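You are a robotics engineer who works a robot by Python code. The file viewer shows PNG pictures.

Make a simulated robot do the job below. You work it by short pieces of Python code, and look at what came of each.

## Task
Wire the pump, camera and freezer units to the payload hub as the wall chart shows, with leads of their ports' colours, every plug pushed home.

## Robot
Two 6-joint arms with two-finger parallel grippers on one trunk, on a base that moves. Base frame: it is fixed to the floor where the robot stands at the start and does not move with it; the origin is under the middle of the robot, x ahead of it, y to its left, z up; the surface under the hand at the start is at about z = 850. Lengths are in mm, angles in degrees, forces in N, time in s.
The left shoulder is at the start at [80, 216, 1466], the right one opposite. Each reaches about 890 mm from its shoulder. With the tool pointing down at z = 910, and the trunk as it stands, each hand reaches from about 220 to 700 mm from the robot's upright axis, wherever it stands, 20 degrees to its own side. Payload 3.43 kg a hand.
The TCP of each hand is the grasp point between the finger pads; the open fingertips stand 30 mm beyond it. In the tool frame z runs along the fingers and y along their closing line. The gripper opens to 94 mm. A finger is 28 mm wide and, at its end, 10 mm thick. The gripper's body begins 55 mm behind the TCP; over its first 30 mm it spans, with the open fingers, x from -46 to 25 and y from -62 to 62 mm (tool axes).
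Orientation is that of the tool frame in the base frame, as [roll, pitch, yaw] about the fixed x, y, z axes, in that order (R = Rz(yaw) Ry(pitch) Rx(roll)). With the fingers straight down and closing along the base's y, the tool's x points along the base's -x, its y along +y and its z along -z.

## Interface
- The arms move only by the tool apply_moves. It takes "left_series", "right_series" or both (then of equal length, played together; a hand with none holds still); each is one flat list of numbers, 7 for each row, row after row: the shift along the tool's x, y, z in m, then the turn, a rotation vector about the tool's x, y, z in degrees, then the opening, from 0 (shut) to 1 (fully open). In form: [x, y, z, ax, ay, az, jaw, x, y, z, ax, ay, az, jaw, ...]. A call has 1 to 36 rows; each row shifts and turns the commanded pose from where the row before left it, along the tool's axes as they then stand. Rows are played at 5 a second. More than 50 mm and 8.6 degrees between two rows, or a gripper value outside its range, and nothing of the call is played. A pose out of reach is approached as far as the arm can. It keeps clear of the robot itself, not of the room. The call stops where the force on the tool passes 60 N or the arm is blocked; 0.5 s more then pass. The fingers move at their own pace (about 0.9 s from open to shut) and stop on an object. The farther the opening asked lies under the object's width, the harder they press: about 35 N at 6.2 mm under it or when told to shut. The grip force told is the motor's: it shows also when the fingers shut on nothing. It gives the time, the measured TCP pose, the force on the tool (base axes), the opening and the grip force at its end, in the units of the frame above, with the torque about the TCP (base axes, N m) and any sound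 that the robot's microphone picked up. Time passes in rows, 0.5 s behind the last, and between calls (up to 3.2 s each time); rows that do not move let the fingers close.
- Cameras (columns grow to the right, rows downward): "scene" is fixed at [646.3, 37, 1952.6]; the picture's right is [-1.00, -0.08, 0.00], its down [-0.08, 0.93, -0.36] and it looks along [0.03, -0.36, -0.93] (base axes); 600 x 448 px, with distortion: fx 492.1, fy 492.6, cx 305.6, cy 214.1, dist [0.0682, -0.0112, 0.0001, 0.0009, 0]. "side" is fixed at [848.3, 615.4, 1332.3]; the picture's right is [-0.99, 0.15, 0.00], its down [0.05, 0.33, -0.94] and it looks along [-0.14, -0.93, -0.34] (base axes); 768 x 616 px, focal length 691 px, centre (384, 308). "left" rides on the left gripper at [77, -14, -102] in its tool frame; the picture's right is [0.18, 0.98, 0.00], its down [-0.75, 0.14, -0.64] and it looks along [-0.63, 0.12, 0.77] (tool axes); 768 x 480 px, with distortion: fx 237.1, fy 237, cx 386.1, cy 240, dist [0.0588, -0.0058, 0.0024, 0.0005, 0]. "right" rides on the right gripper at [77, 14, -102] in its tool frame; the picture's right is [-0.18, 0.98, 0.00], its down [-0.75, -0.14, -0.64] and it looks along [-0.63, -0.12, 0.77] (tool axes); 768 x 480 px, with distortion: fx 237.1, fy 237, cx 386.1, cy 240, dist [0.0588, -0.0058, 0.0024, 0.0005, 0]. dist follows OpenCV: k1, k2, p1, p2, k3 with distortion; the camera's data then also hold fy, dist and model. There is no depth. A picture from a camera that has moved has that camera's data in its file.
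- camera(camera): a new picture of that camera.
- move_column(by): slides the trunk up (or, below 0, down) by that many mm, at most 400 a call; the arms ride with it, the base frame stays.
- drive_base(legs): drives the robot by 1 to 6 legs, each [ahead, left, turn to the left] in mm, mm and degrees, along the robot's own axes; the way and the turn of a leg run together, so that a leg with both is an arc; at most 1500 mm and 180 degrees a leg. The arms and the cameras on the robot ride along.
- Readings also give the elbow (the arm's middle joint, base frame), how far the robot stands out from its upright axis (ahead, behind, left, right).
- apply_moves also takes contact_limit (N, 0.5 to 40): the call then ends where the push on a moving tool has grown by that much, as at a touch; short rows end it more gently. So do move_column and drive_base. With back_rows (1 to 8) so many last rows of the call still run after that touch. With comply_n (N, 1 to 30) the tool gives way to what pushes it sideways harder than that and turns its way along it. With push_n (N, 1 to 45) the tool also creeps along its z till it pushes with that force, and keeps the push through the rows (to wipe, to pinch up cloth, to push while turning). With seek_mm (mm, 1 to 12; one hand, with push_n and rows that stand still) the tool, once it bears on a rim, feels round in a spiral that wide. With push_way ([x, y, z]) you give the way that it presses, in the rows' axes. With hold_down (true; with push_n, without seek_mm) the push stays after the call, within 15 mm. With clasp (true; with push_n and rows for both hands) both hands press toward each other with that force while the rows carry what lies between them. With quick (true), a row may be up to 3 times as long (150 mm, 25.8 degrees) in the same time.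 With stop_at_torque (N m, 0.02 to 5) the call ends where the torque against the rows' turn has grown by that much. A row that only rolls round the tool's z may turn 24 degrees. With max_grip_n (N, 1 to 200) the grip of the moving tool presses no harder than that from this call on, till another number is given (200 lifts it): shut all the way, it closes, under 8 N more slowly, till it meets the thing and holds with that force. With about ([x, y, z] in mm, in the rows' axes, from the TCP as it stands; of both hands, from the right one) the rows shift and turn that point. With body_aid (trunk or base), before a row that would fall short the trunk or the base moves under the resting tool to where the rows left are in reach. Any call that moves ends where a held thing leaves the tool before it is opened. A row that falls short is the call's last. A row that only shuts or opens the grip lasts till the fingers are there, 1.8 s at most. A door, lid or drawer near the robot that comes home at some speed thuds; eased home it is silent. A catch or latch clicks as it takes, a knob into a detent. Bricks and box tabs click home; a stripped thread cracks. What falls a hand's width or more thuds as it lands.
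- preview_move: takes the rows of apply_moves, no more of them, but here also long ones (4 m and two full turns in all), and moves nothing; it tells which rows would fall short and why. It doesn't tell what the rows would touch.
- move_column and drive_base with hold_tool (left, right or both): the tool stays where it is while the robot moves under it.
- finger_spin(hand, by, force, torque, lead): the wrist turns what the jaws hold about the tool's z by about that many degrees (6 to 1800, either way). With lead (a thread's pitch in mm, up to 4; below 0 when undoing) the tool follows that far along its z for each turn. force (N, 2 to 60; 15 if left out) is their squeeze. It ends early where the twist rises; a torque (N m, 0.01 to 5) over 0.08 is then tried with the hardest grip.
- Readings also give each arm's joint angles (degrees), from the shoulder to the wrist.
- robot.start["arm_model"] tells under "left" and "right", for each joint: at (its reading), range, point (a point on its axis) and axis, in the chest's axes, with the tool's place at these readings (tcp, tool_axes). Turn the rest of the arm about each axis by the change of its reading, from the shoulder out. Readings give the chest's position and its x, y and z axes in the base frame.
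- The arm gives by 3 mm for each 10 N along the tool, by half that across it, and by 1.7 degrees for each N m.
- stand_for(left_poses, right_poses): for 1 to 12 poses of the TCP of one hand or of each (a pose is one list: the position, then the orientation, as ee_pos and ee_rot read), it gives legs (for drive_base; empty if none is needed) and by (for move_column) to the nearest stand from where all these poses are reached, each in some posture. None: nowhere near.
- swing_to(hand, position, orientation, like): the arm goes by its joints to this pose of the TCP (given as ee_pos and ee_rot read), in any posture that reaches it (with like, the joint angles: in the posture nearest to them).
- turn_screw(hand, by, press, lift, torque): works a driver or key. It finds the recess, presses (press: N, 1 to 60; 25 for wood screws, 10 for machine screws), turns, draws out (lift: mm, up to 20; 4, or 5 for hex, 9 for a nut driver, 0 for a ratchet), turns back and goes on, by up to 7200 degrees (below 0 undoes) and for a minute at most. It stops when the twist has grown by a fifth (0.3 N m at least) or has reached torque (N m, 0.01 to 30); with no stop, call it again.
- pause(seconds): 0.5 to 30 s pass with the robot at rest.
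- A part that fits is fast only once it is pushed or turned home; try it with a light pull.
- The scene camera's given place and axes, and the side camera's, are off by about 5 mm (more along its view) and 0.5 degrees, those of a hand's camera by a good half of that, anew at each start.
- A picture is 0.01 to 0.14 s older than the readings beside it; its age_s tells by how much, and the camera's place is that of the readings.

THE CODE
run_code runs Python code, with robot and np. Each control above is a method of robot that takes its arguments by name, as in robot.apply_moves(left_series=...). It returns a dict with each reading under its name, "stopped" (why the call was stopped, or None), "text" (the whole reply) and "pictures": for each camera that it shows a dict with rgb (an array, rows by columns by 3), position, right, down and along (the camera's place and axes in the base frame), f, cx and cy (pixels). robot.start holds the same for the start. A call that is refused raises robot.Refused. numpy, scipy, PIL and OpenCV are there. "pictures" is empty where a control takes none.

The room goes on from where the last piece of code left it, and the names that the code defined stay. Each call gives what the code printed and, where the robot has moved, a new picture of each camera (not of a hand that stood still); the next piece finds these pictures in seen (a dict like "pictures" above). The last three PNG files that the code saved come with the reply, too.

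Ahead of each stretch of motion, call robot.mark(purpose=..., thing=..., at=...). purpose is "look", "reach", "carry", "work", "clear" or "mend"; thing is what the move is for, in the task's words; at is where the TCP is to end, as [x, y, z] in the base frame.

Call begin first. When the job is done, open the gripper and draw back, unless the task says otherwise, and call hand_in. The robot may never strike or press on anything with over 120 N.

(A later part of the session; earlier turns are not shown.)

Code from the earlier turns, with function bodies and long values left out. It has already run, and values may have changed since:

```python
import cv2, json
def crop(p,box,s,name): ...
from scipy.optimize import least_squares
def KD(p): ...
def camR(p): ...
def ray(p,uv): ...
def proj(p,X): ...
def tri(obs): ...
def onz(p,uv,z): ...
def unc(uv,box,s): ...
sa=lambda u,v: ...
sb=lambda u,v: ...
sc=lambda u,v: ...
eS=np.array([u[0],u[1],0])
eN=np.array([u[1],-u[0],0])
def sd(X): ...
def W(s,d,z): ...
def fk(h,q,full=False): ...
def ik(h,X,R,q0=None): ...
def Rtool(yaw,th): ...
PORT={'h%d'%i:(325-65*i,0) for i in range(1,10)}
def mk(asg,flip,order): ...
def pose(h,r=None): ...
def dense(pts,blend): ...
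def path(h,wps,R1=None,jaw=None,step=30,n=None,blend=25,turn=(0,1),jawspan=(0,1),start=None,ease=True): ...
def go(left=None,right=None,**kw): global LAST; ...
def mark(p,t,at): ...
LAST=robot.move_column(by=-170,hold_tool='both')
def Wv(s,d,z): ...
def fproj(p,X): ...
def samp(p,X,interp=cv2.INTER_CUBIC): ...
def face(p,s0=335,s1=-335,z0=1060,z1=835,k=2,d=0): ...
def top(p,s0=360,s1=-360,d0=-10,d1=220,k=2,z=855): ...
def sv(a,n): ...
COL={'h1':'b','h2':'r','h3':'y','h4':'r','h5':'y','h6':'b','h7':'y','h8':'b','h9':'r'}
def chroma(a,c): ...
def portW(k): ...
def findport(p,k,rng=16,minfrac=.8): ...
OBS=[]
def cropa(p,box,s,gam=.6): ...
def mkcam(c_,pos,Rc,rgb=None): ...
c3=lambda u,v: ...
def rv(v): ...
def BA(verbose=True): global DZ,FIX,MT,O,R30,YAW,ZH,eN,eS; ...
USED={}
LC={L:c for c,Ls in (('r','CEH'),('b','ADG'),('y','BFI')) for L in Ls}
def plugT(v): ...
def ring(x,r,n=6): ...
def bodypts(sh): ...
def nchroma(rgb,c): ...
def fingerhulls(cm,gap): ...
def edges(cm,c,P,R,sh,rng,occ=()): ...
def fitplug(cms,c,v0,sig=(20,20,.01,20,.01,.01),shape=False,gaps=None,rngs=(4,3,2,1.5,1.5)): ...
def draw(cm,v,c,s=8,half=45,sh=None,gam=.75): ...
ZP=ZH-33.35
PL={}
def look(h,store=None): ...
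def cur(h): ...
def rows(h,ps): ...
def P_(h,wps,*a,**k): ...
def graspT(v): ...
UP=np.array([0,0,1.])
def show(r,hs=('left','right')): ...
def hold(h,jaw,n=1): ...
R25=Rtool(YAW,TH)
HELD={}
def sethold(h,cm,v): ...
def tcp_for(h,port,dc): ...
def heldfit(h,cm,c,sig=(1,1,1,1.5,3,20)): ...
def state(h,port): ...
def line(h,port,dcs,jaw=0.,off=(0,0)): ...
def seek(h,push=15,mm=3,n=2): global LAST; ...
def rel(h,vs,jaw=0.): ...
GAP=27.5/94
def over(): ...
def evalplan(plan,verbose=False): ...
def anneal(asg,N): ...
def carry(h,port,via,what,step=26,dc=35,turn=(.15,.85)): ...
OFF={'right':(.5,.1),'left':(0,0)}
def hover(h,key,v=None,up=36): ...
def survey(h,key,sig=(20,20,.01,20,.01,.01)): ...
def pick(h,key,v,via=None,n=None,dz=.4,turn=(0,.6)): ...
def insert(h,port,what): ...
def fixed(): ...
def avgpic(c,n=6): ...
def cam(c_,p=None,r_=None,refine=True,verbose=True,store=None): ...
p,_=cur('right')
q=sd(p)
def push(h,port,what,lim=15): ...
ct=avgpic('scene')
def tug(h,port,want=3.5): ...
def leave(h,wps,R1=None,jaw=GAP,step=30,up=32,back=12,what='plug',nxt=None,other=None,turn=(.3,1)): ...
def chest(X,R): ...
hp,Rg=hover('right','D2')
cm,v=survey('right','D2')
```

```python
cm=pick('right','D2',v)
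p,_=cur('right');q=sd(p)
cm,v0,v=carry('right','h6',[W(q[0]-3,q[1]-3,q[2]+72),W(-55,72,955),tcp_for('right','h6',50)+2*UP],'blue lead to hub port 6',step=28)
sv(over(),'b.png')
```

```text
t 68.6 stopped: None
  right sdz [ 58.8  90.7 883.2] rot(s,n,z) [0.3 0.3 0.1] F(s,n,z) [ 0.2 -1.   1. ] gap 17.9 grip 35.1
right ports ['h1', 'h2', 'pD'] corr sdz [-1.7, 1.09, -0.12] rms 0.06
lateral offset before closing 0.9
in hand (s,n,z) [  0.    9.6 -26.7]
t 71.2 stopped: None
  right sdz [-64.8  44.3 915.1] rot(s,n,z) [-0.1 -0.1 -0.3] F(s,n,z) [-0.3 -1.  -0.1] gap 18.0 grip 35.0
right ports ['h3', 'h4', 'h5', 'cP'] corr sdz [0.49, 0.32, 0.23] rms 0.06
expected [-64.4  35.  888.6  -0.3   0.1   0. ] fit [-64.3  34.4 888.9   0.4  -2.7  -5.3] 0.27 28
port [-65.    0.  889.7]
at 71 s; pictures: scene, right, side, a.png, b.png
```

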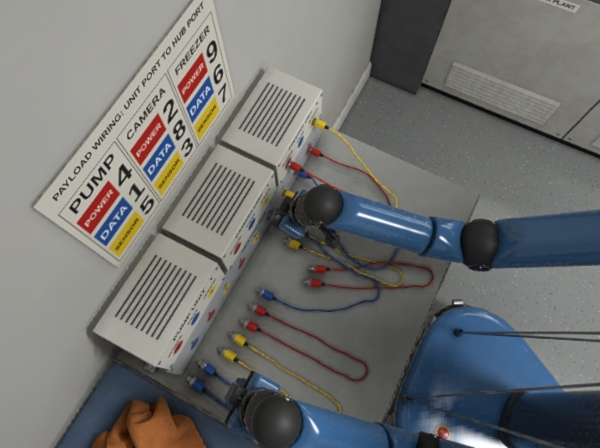

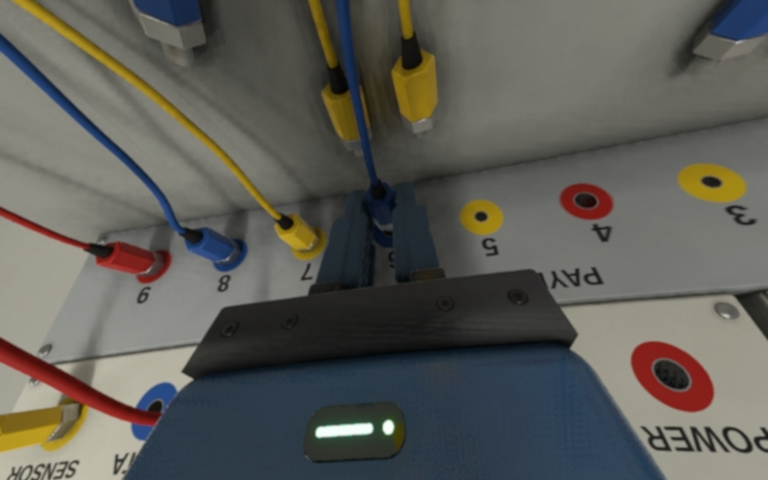

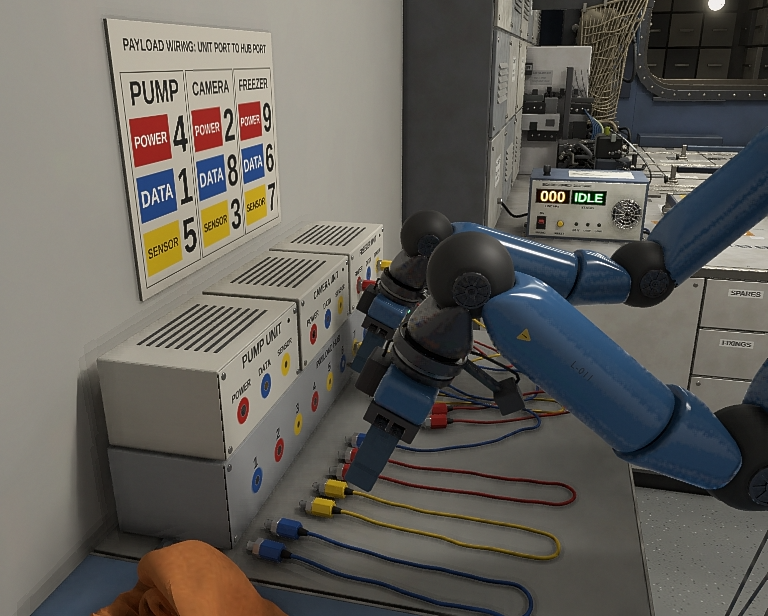

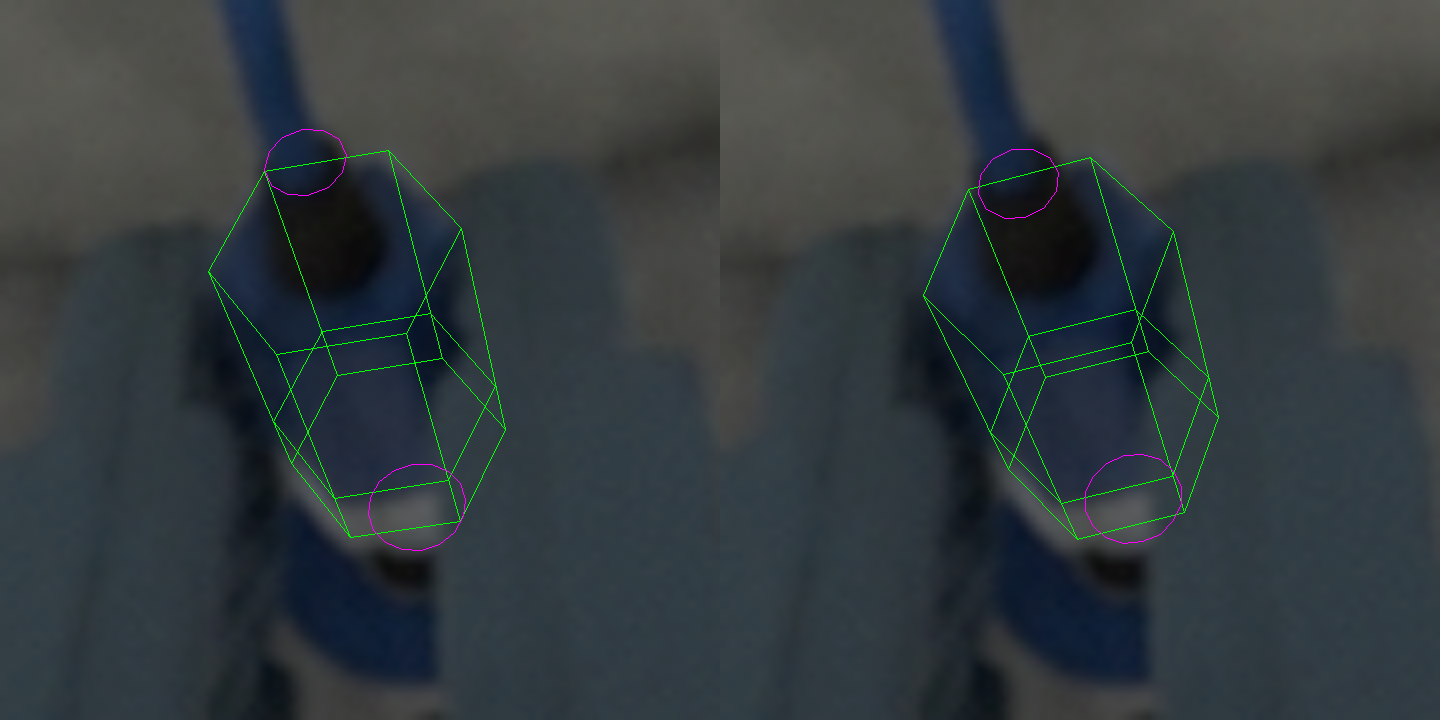

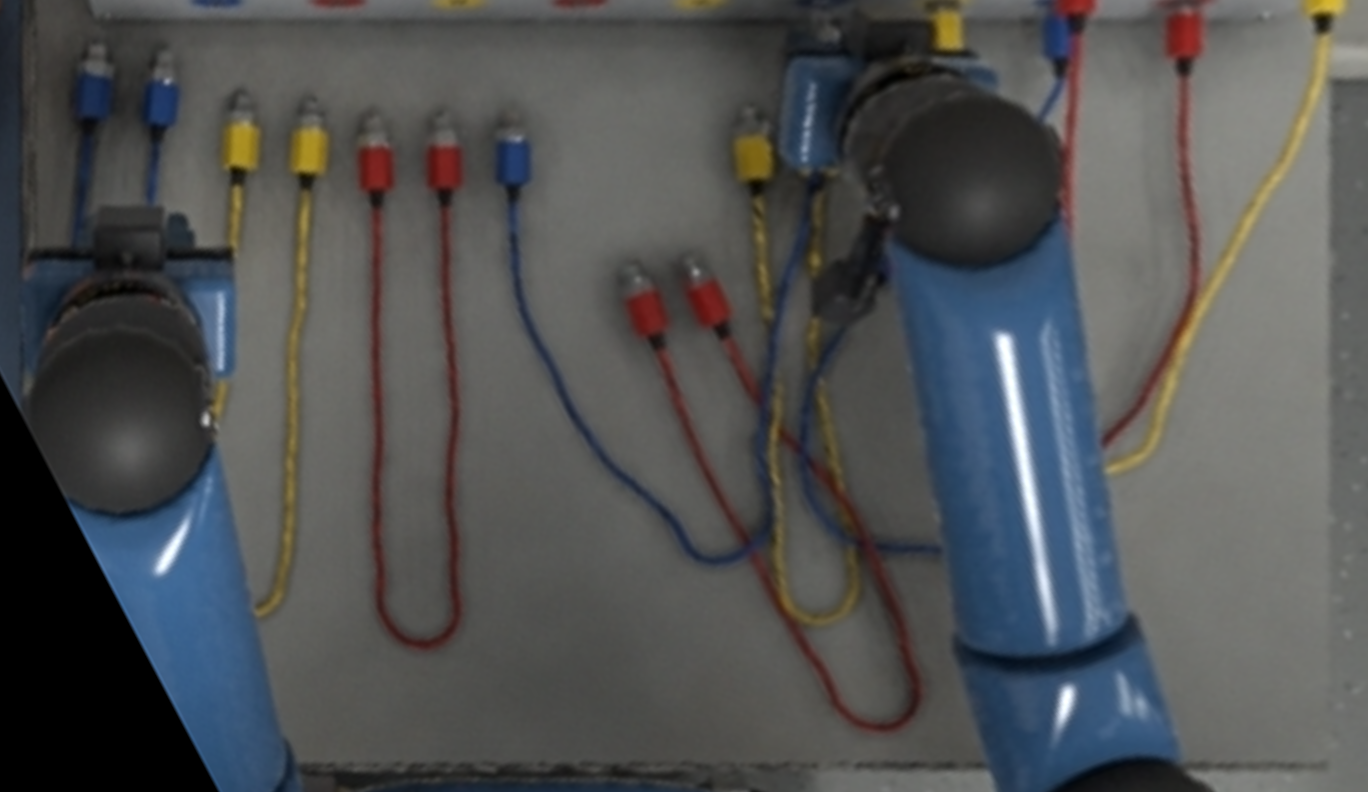

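```python
HELD['right']=HELD['right']+R25.T@(.8*eN+.2*UP)
ok=insert('right','h6','blue plug into hub port 6')
if ok:
    hp,Rg=hover('right','D1')
    leave('right',[W(60,90,950),hp],Rg,what='blue plug in hub port 6',nxt='blue lead for the freezer, unit end',step=34)
    cm,v=survey('right','D1')
```

```text
t 73.6 stopped: stopped in row 9 (right hand): the force on the tool changed by as much as was asked; the commanded pose now lies on the row's line, as far along as the tool got
  right sdz [-64.9  28.5 916.5] rot(s,n,z) [ 0.5  0.  -0.2] F(s,n,z) [-1.2 -1.9 -0.9] gap 18.0 grip 35.2
   ['heard: snap', "stopped in row 9 (right hand): the force on the tool changed by as much as was asked; the commanded pose now lies on the row's line, as far along as the tool got"]
right ports ['h4', 'h5', 'cP', 'fD'] corr sdz [0.29, 0.14, 0.14] rms 0.06
plug centre rel. port (s,d,z) [ 0.3 18.6  0.4]
t 74.6 stopped: None
  right sdz [-65.   28.9 916.1] rot(s,n,z) [-0.2  0.   0. ] F(s,n,z) [-0.1  3.9  0.6] gap 18.0 grip 34.8
right ports ['h4', 'h5', 'cP'] corr sdz [0.14, 0.02, 0.04] rms 0.05
plug centre rel. port (s,d,z) [ 0.2 18.4 -0. ]
pull 3.9 N, moved 0.2 mm HOLDS
t 75.3 stopped: None
  right sdz [-64.5  28.6 915.8] rot(s,n,z) [-0.3 -0.1 -0. ] F(s,n,z) [-0.6  0.1  0.2] gap 28.1 grip 0.2
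t 77.5 stopped: None
  right sdz [ 96.8  98.3 920.8] rot(s,n,z) [ 0.2 -0.2  0.3] F(s,n,z) [ 0.4 -0.3  0.4] gap 28.1 grip 0.1
right ports ['h1', 'h2', 'h4', 'pP', 'fD'] corr sdz [-0.05, 1.12, -1.37] rms 0.05
D1 was [ 96.1  82.1 856.3   0.4] now [ 96.2  82.3 856.3   0.4] 0.23 75
at 78 s; pictures: scene, right, side, a.png, b.png
```

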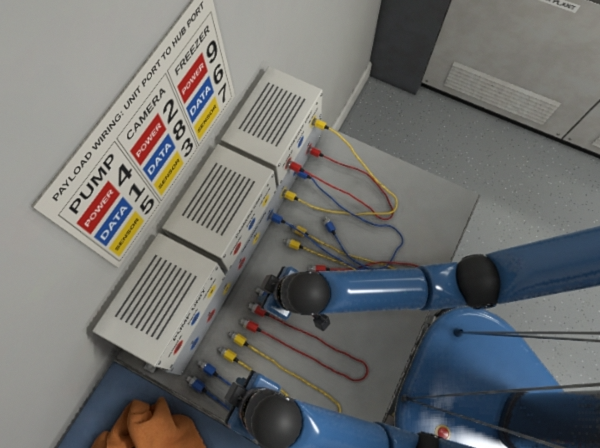

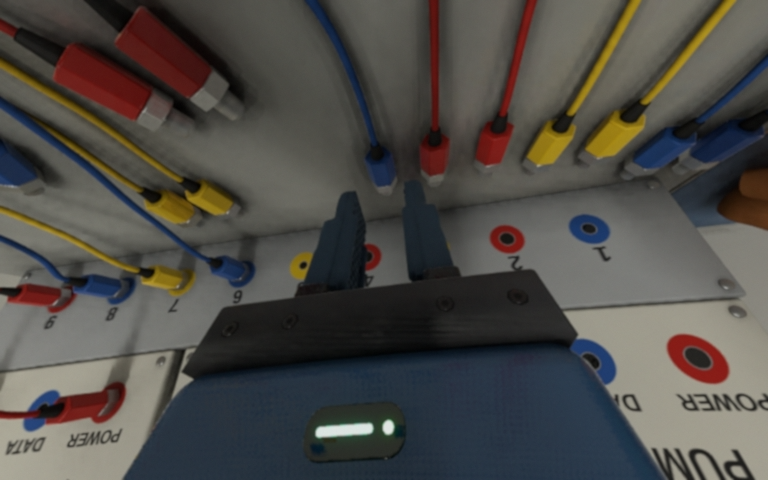

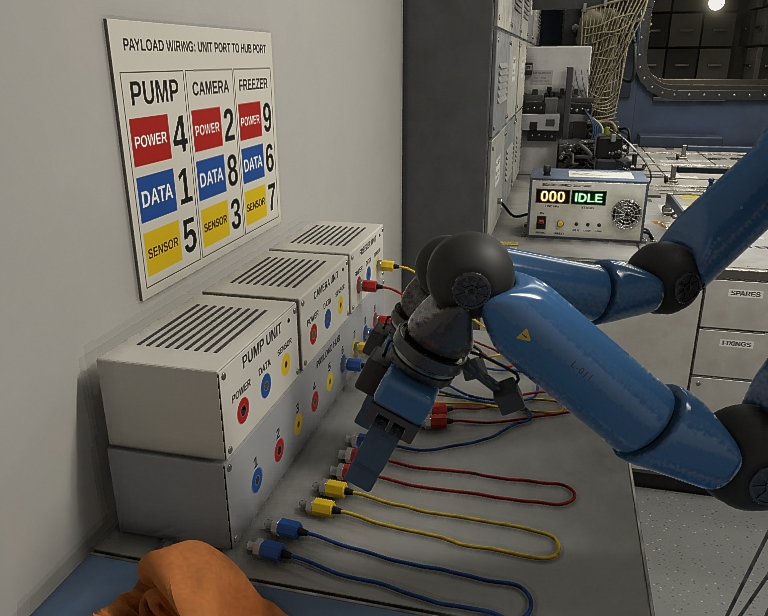

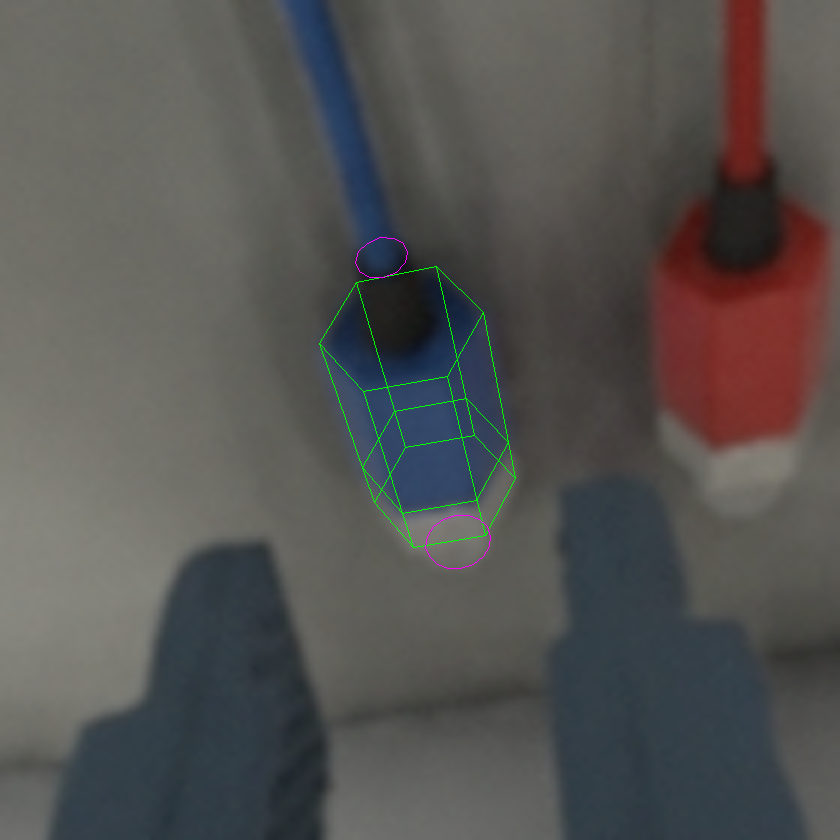

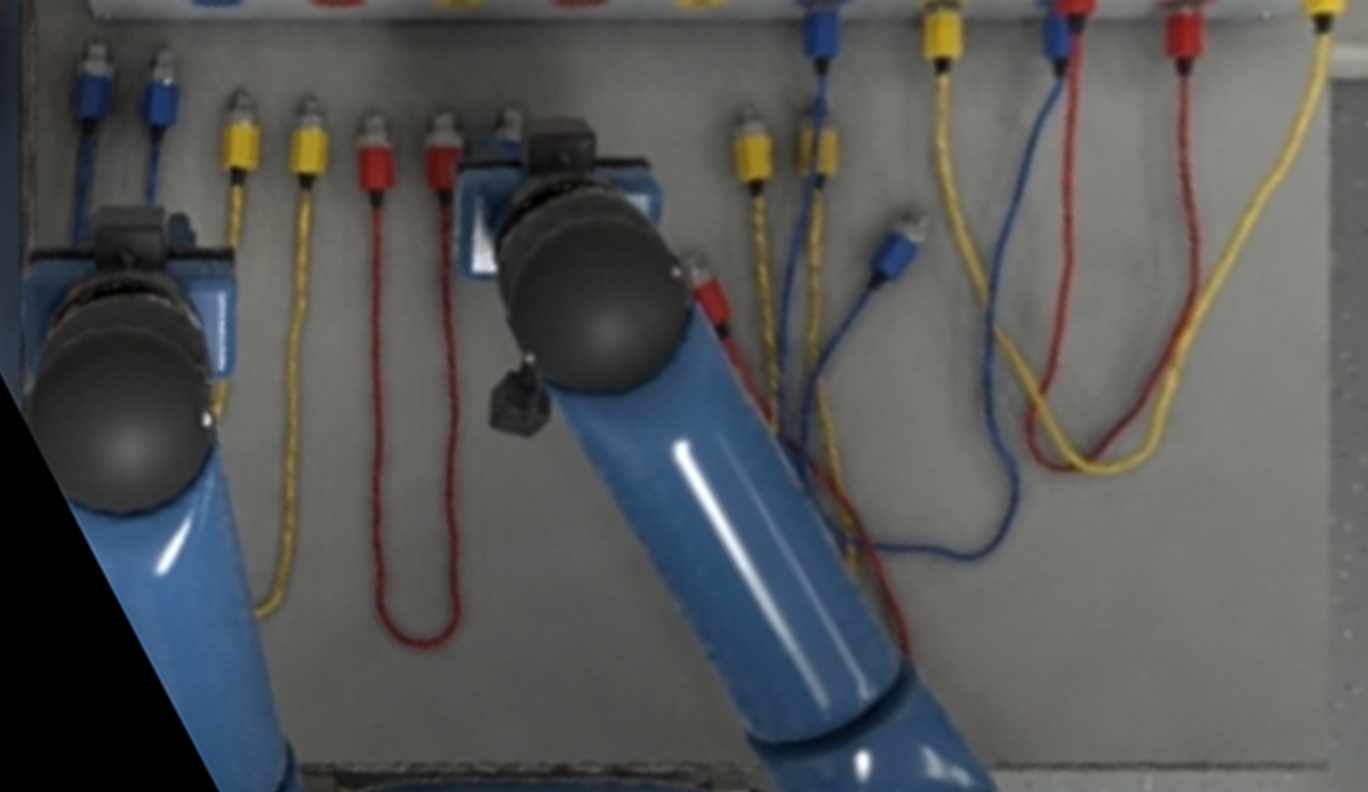

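```python
cm=pick('right','D1',v)
p,_=cur('right');q=sd(p)
cm,v0,v=carry('right','fD',[W(q[0]-5,q[1]+3,q[2]+110),W(-60,100,1040),W(-215,90,1040),tcp_for('right','fD',52)+2*UP],'blue lead to the freezer data port',step=34)
sv(over(),'b.png')
```

```text
t 79.1 stopped: None
  right sdz [ 95.6  92.1 882.6] rot(s,n,z) [0.  0.2 0.5] F(s,n,z) [-1.   0.4  0. ] gap 18.0 grip 34.5
right ports ['h1'] corr sdz [-0.34, -0.25, -0.01] rms 0.01
lateral offset before closing 0.8
in hand (s,n,z) [  0.    9.5 -26.3]
t 83.3 stopped: None
  right sdz [-219.7   44.4 1012.4] rot(s,n,z) [-0.   0.4 -0. ] F(s,n,z) [ 0.8  0.3 -0.7] gap 18.0 grip 34.8
right ports ['h5', 'cS'] corr sdz [-0.98, 0.7, 0.08] rms 0.08
expected [-220.5   35.6  986.2    0.    -0.     0. ] fit [-220.3   35.   986.4    3.3   -3.9    0.4] 0.21 30
port [-220.    -0.   987.7]
at 83 s; pictures: scene, right, side, a.png, b.png
```

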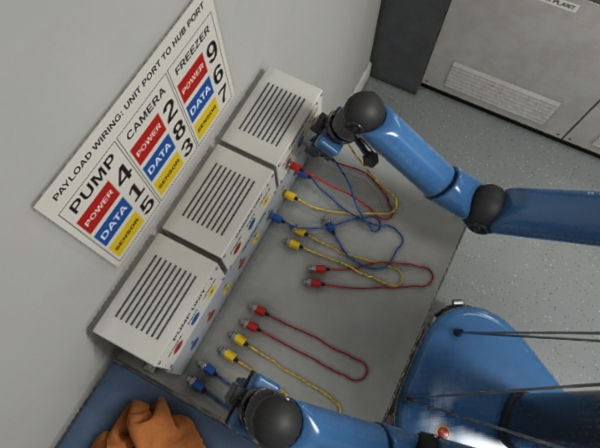

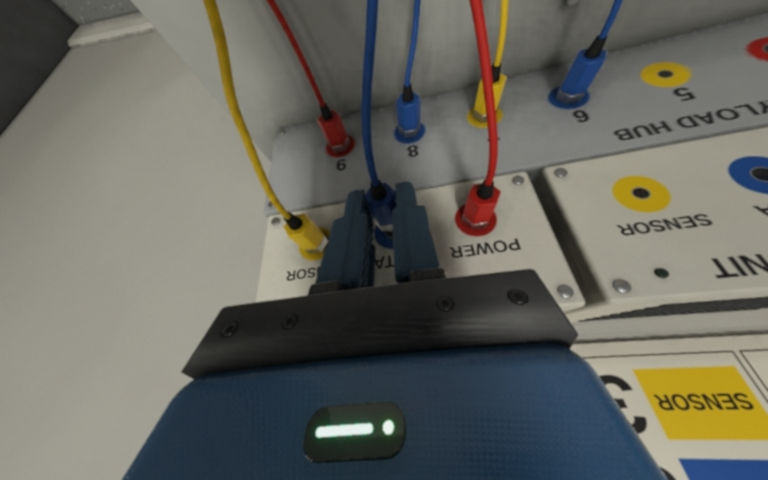

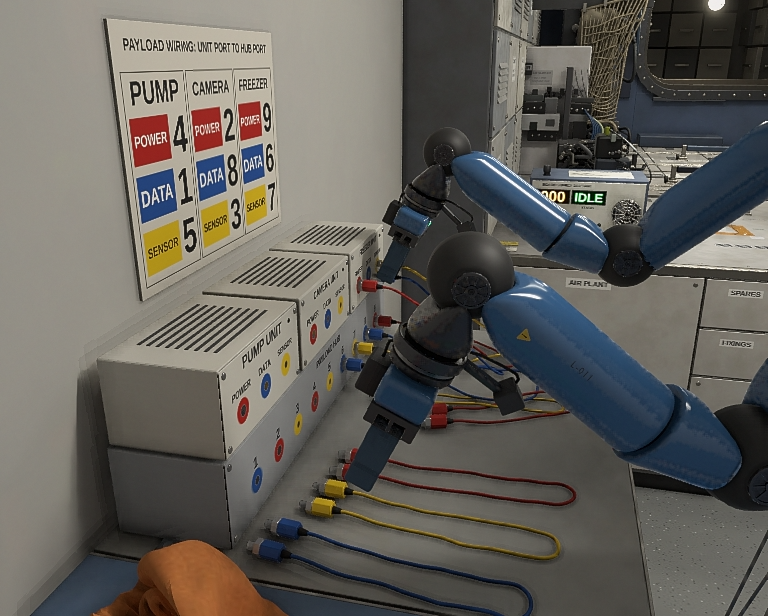

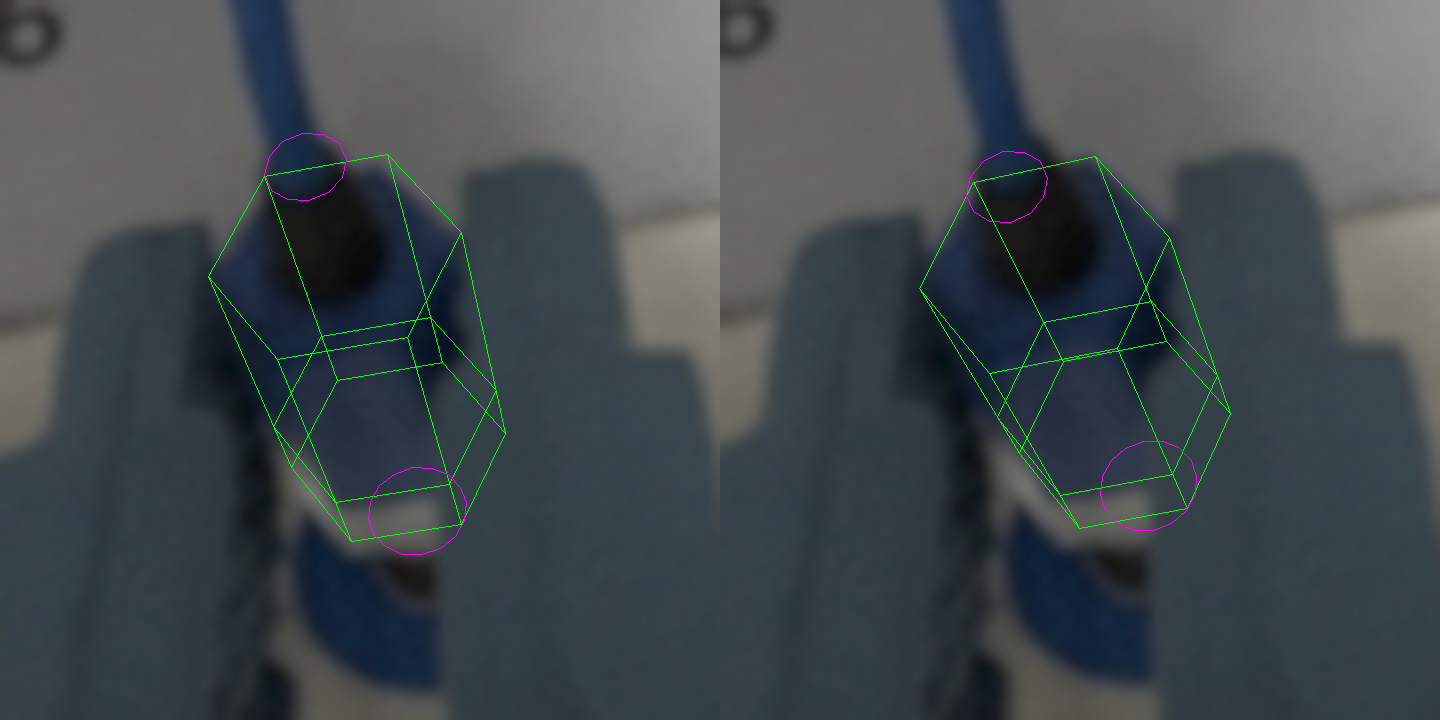

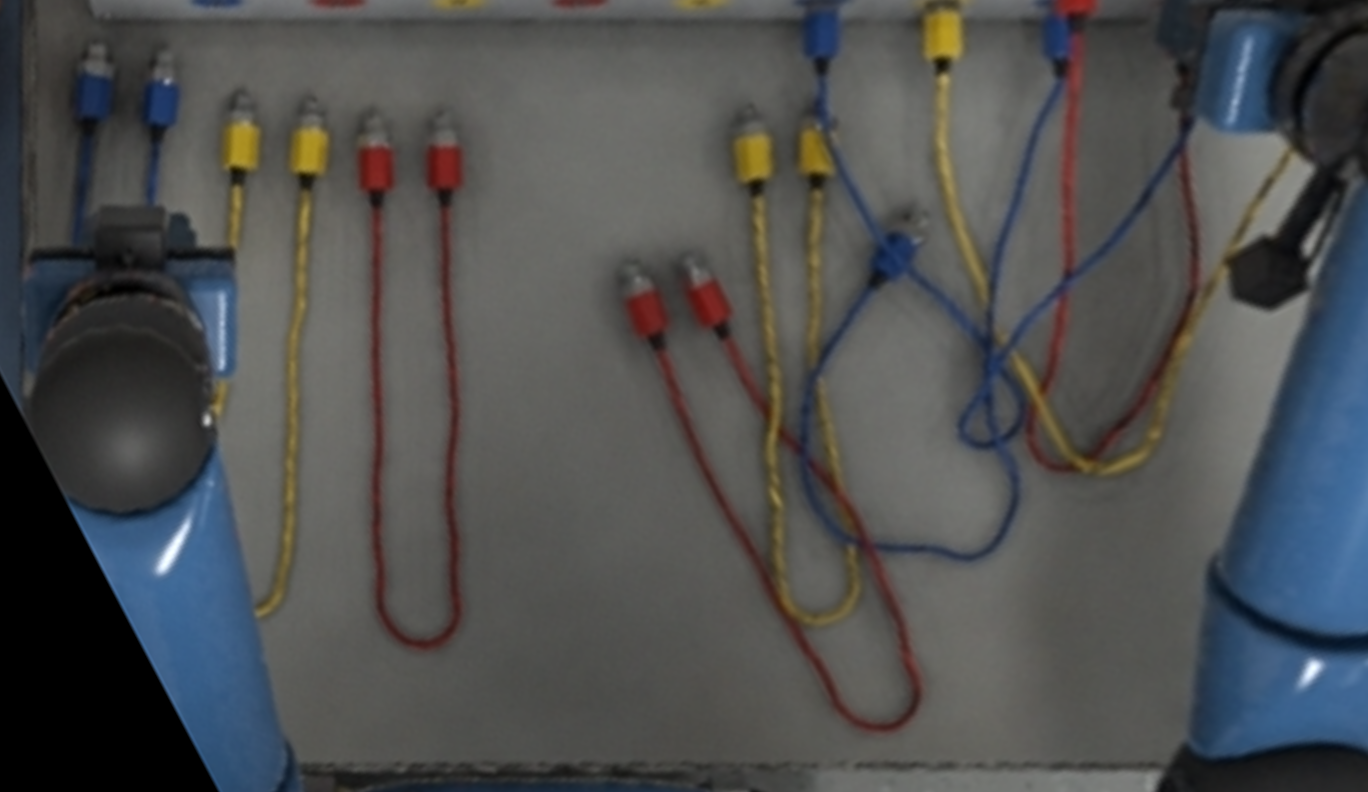

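```python
cm=look('right')
for k in PORT:
    f=findport(cm,k,rng=4,minfrac=.3)
    if f: print(k,np.round(f[1],2).tolist())
a=face(cm,s0=-20,s1=-335,z0=1060,z1=860,k=4).copy()
for k in PORT:
    q=sd(portW(k));cv2.circle(a,(int(round((-20-q[0])*4)),int(round((1060-q[2])*4))),56,(0,255,0),1)
sv(a,'a.png')
```

```text
right ports ['h5', 'cS'] corr sdz [-1.0, 0.7, 0.08] rms 0.08
h5 [-0.05, 0.14, 13.96, 0.07, 72.0]
h6 [0.1, -0.21, 14.73, 0.39, 37.0]
h7 [0.17, -0.16, 14.57, 0.37, 39.0]
h8 [0.2, -0.12, 14.46, 0.3, 42.0]
h9 [0.24, 0.14, 14.49, 0.31, 36.0]
cD [-0.18, -0.21, 13.76, 0.5, 41.0]
cS [0.04, -0.07, 13.9, 0.06, 72.0]
fP [-0.0, 0.17, 13.84, 0.38, 47.0]
fS [-5.03, -8.61, 13.19, 1.29, 39.0]
at 83 s; pictures: a.png
```

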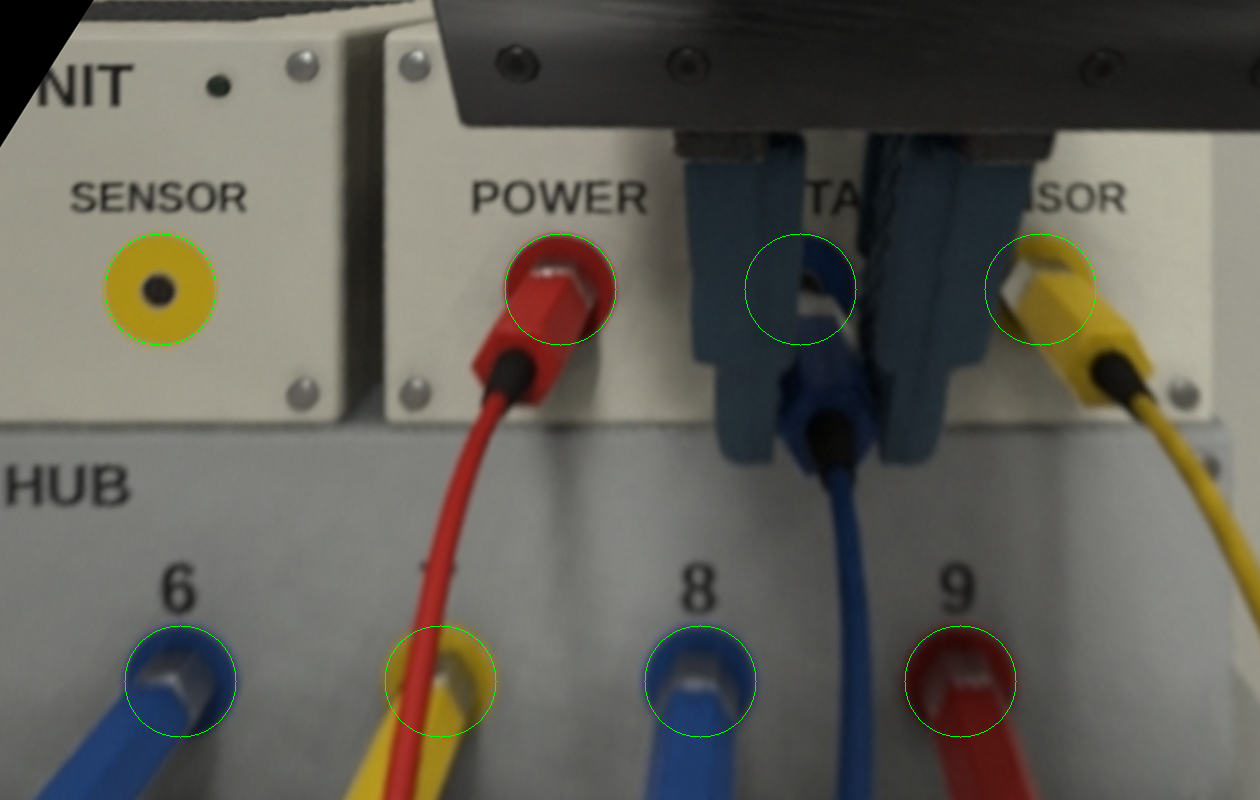

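```python
def cam(c_,p=None,r_=None,refine=True,verbose=True,store=None):
    p=p or seen[c_];r_=r_ or LAST
    if c_ in FIX: return mkcam(c_,*FIX[c_],p['rgb'])
    pp,R=pose(c_,r_);t,Rc=MT[c_];cm=mkcam(c_,pp+R@t,Rc@R.T,p['rgb']);cm['tcp']=pp;cm['R']=R;cm['obs']={}
    if not refine: return cm
    o={};wt=[]
    for k in PORT:
        f=findport(cm,k,rng=4,minfrac=.45)
        if f and f[1][3]<.45 and abs(f[1][2]-14.1)<.7 and np.hypot(*f[1][:2])<4.5: o[k]=f[0];wt.append(.2 if f[1][4]>60 and f[1][3]<.2 and abs(f[1][2]-14)<.3 else .6)
    if o:
        X=np.array([portW(k) for k in o]);uv=np.array(list(o.values()));wt=np.array(wt)[:,None]
        def mkc(x): R2=rv(x[3:])@R;return mkcam(c_,pp+x[:3]+R2@t,Rc@R2.T,p['rgb']),R2
        f=least_squares(lambda x:np.r_[((fproj(mkc(x)[0],X)-uv)/wt).ravel(),x[:3]/.9,x[3:]/.08],np.zeros(6),loss='soft_l1',f_scale=1.5)
        cm,R2=mkc(f.x);cm['tcp']=pp+f.x[:3];cm['R']=R2;cm['obs']=o
        if verbose: print(c_,'ports',' '.join(k+('' if w<.3 else '~') for k,w in zip(o,wt)),'corr sdz',np.round([f.x[:3]@eS,-f.x[:3]@eN,f.x[2]],2).tolist(),'rms %.2f'%(np.sqrt((f.fun[:-6]**2).mean())*.2))
        o={k:o[k] for k,w in zip(o,wt) if w<.3}
    if store: OBS.append([store,c_,p,r_,o])
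    return cm
look('right');HELD['right']=HELD['right']+R25.T@(.5*eN+.1*UP)
ok=insert('right','fD','blue plug into the freezer data port')
if ok:
    look('left');hp,Rg=hover('left','C2')
    leave('right',[W(-250,170,1070)],R25,what='blue plug in the freezer data port',step=28,other=([hp+30*UP+25*eS,hp],Rg,1.))
    cm,v=survey('left','C2')
    sv(cropa(robot.camera(camera='right')['pictures']['right'],(380,0,768,260),3,.8),'c.png')
```

```text
right ports h5 h6~ h7~ h8~ h9~ cS fP~ corr sdz [-1.09, 0.81, 0.15] rms 0.05
t 85.5 stopped: stopped in row 9 (right hand): the force on the tool changed by as much as was asked; the commanded pose now lies on the row's line, as far along as the tool got
  right sdz [-219.2   28.7 1014.9] rot(s,n,z) [ 0.5 -0.3 -0.4] F(s,n,z) [-2.  -4.5  2. ] gap 18.0 grip 34.5
   ['heard: snap', "stopped in row 9 (right hand): the force on the tool changed by as much as was asked; the commanded pose now lies on the row's line, as far along as the tool got"]
right ports h5 h6~ h8~ cS corr sdz [-0.5, 0.82, -0.08] rms 0.06
plug centre rel. port (s,d,z) [ 0.1 19.8  0.8]
t 86.4 stopped: None
  right sdz [-219.7   29.3 1013.9] rot(s,n,z) [-0.3 -0.2 -0.4] F(s,n,z) [-2.2  4.5  0.7] gap 18.0 grip 34.7
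right ports h5 h8~ cS corr sdz [0.09, 0.84, 0.33] rms 0.07
plug centre rel. port (s,d,z) [ 0.2 20.   0.4]
pull 4.5 N, moved 0.6 mm HOLDS
left ports h2 h3 h4 h5 cP corr sdz [-0.78, 1.35, -1.38] rms 0.05
t 87.7 stopped: None
  right sdz [-221.    28.9 1015.1] rot(s,n,z) [ 0.1 -0.4 -0.1] F(s,n,z) [ 0.2 -0.3 -0.3] gap 28.0 grip 0.0
t 89.8 stopped: None
  left sdz [159.8 102.8 944. ] rot(s,n,z) [-0.  -0.2  1. ] F(s,n,z) [-0.9  0.6  1.1] gap 27.9 grip 0.0
  right sdz [-237.   119.4 1058.1] rot(s,n,z) [-0.1  0.   0.1] F(s,n,z) [ 0.1  0.5 -0.7] gap 28.0 grip 0.0
   ['right hand out of reach, approached as far as the arm can: row 6 (row 6: joint 5 at its end (1 is at the shoulder); short by 20.0 mm and 0.0 degrees)']
left ports h1~ h2~ h4 h5 cD corr sdz [0.22, 1.54, 0.43] rms 0.08
C2 was [134.1  84.8 856.3   1.2] now [134.1  84.7 856.3   1. ] 0.21 81
at 90 s; pictures: scene, right, left, side, a.png, b.png, c.png
```

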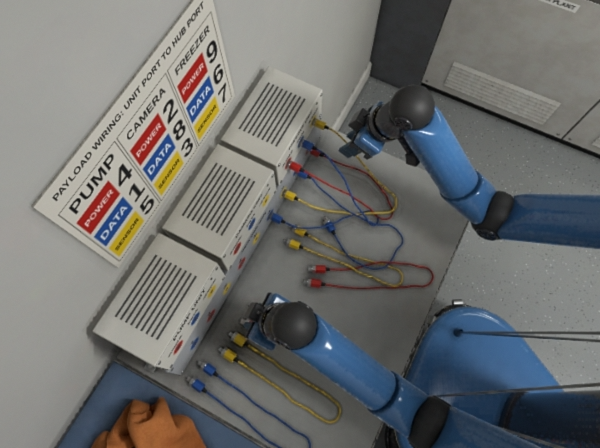

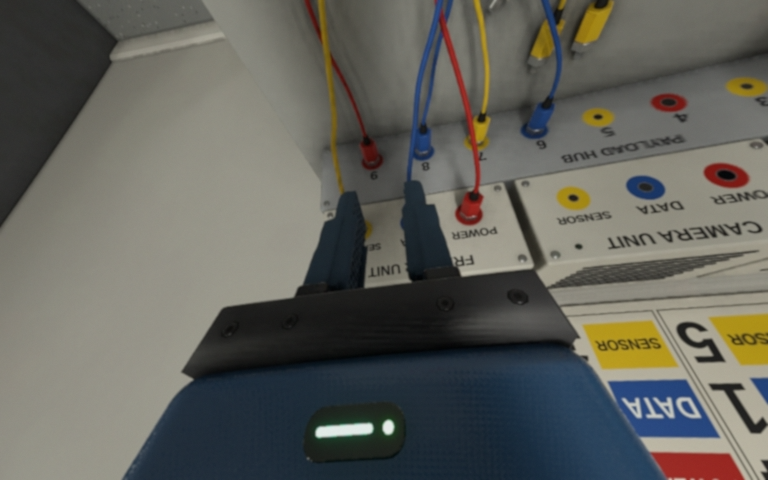

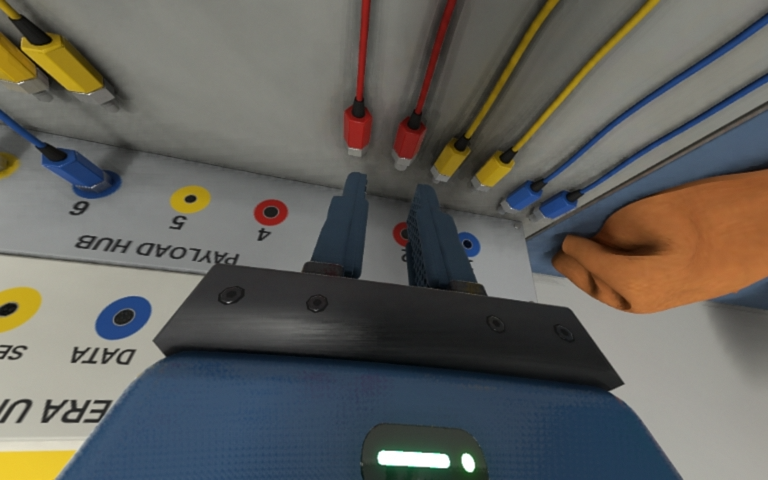

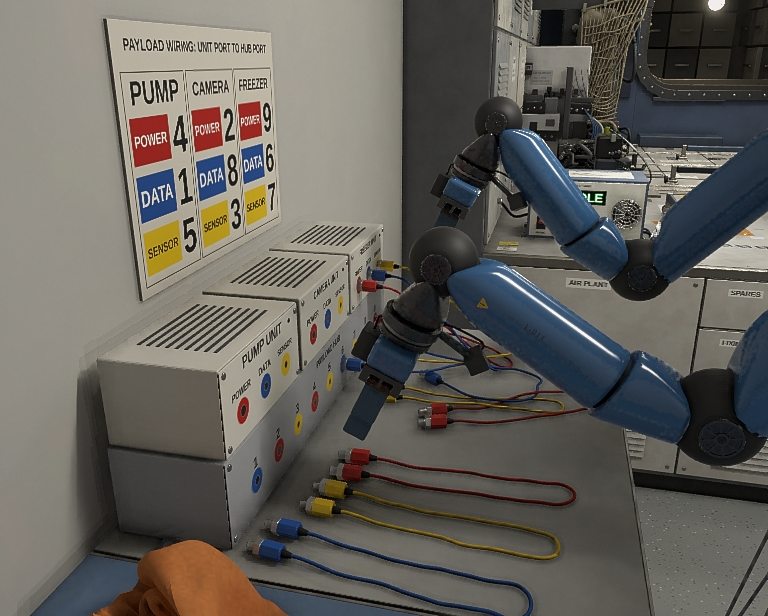

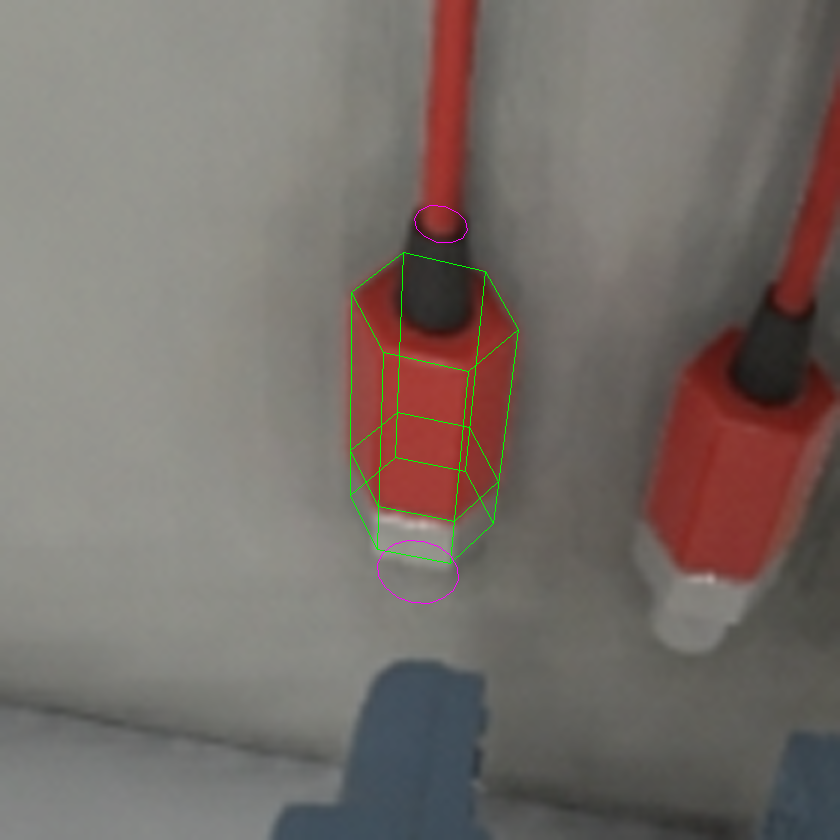

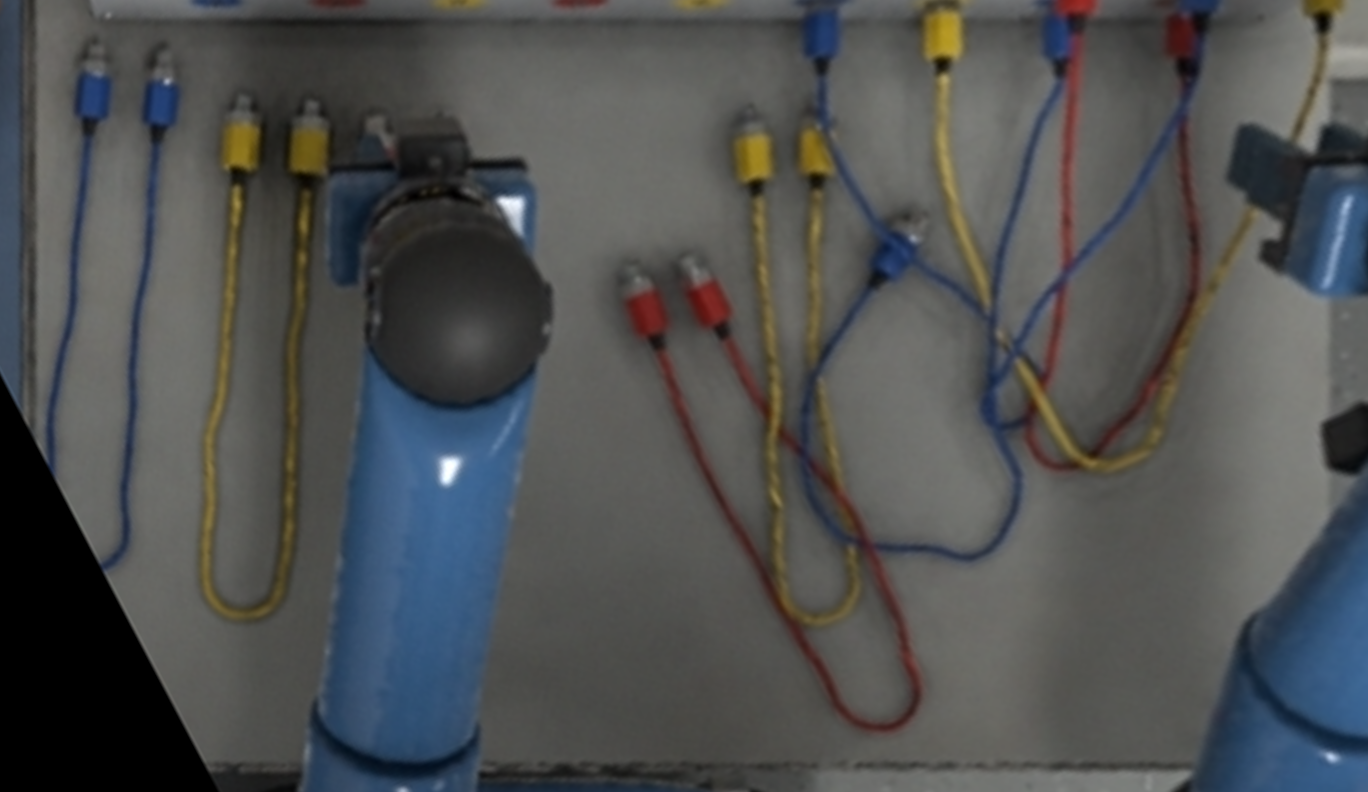

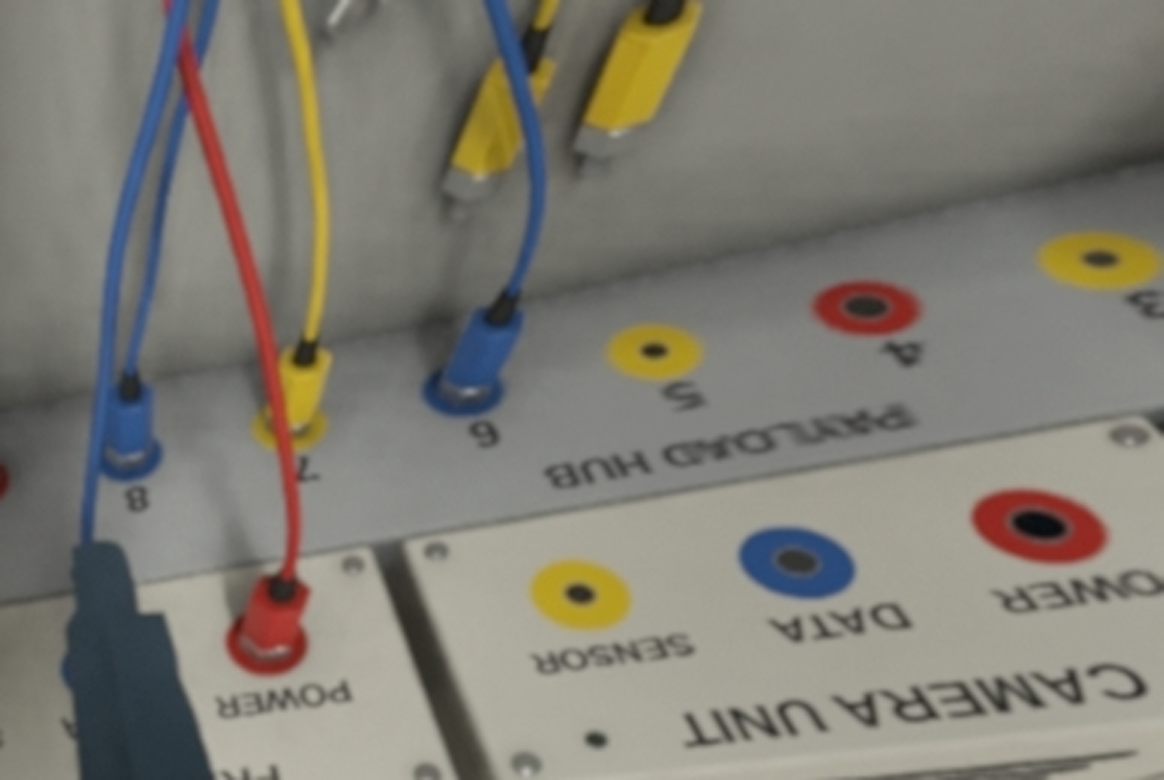

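```python
sv(cropa(avgpic('side'),(300,215,420,380),7,.8),'c.png')
g,Rg,ax=graspT(v)
mark('reach','red lead for the pump, hub end',g)
cm=pick('left','C2',v,via=[g+32*UP-5*ax,g+12*UP-1*ax],n=5)
p,_=cur('left');q=sd(p)
cm,v0,v=carry('left','h4',[W(q[0]-3,q[1]-3,q[2]+38),tcp_for('left','h4',54)+1*UP],'red lead to hub port 4',step=24)
sv(over(),'b.png')
```

```text
t 92.1 stopped: None
  left sdz [134.2  95.  883.5] rot(s,n,z) [0.1 0.1 1. ] F(s,n,z) [-0.6 -0.4  0.6] gap 18.1 grip 34.9
left ports h5 corr sdz [-0.62, 0.56, -0.63] rms 0.02
lateral offset before closing 0.3
in hand (s,n,z) [  0.   10.9 -26.5]
t 93.9 stopped: None
  left sdz [ 66.8  44.2 917.2] rot(s,n,z) [-0.3  0.   0.1] F(s,n,z) [ 0.3 -0.5 -0.2] gap 18.1 grip 35.2
left ports h1 h2 h3~ h5 pP cS corr sdz [-1.84, 2.02, -1.0] rms 0.06
expected [ 65.   35.2 889.7   0.1   0.2   0. ] fit [ 64.8  35.4 889.6  -3.6   3.5  -5.5] 0.37 33
port [ 65.   -0.  889.7]
at 94 s; pictures: scene, left, side, c.png, a.png, b.png
```

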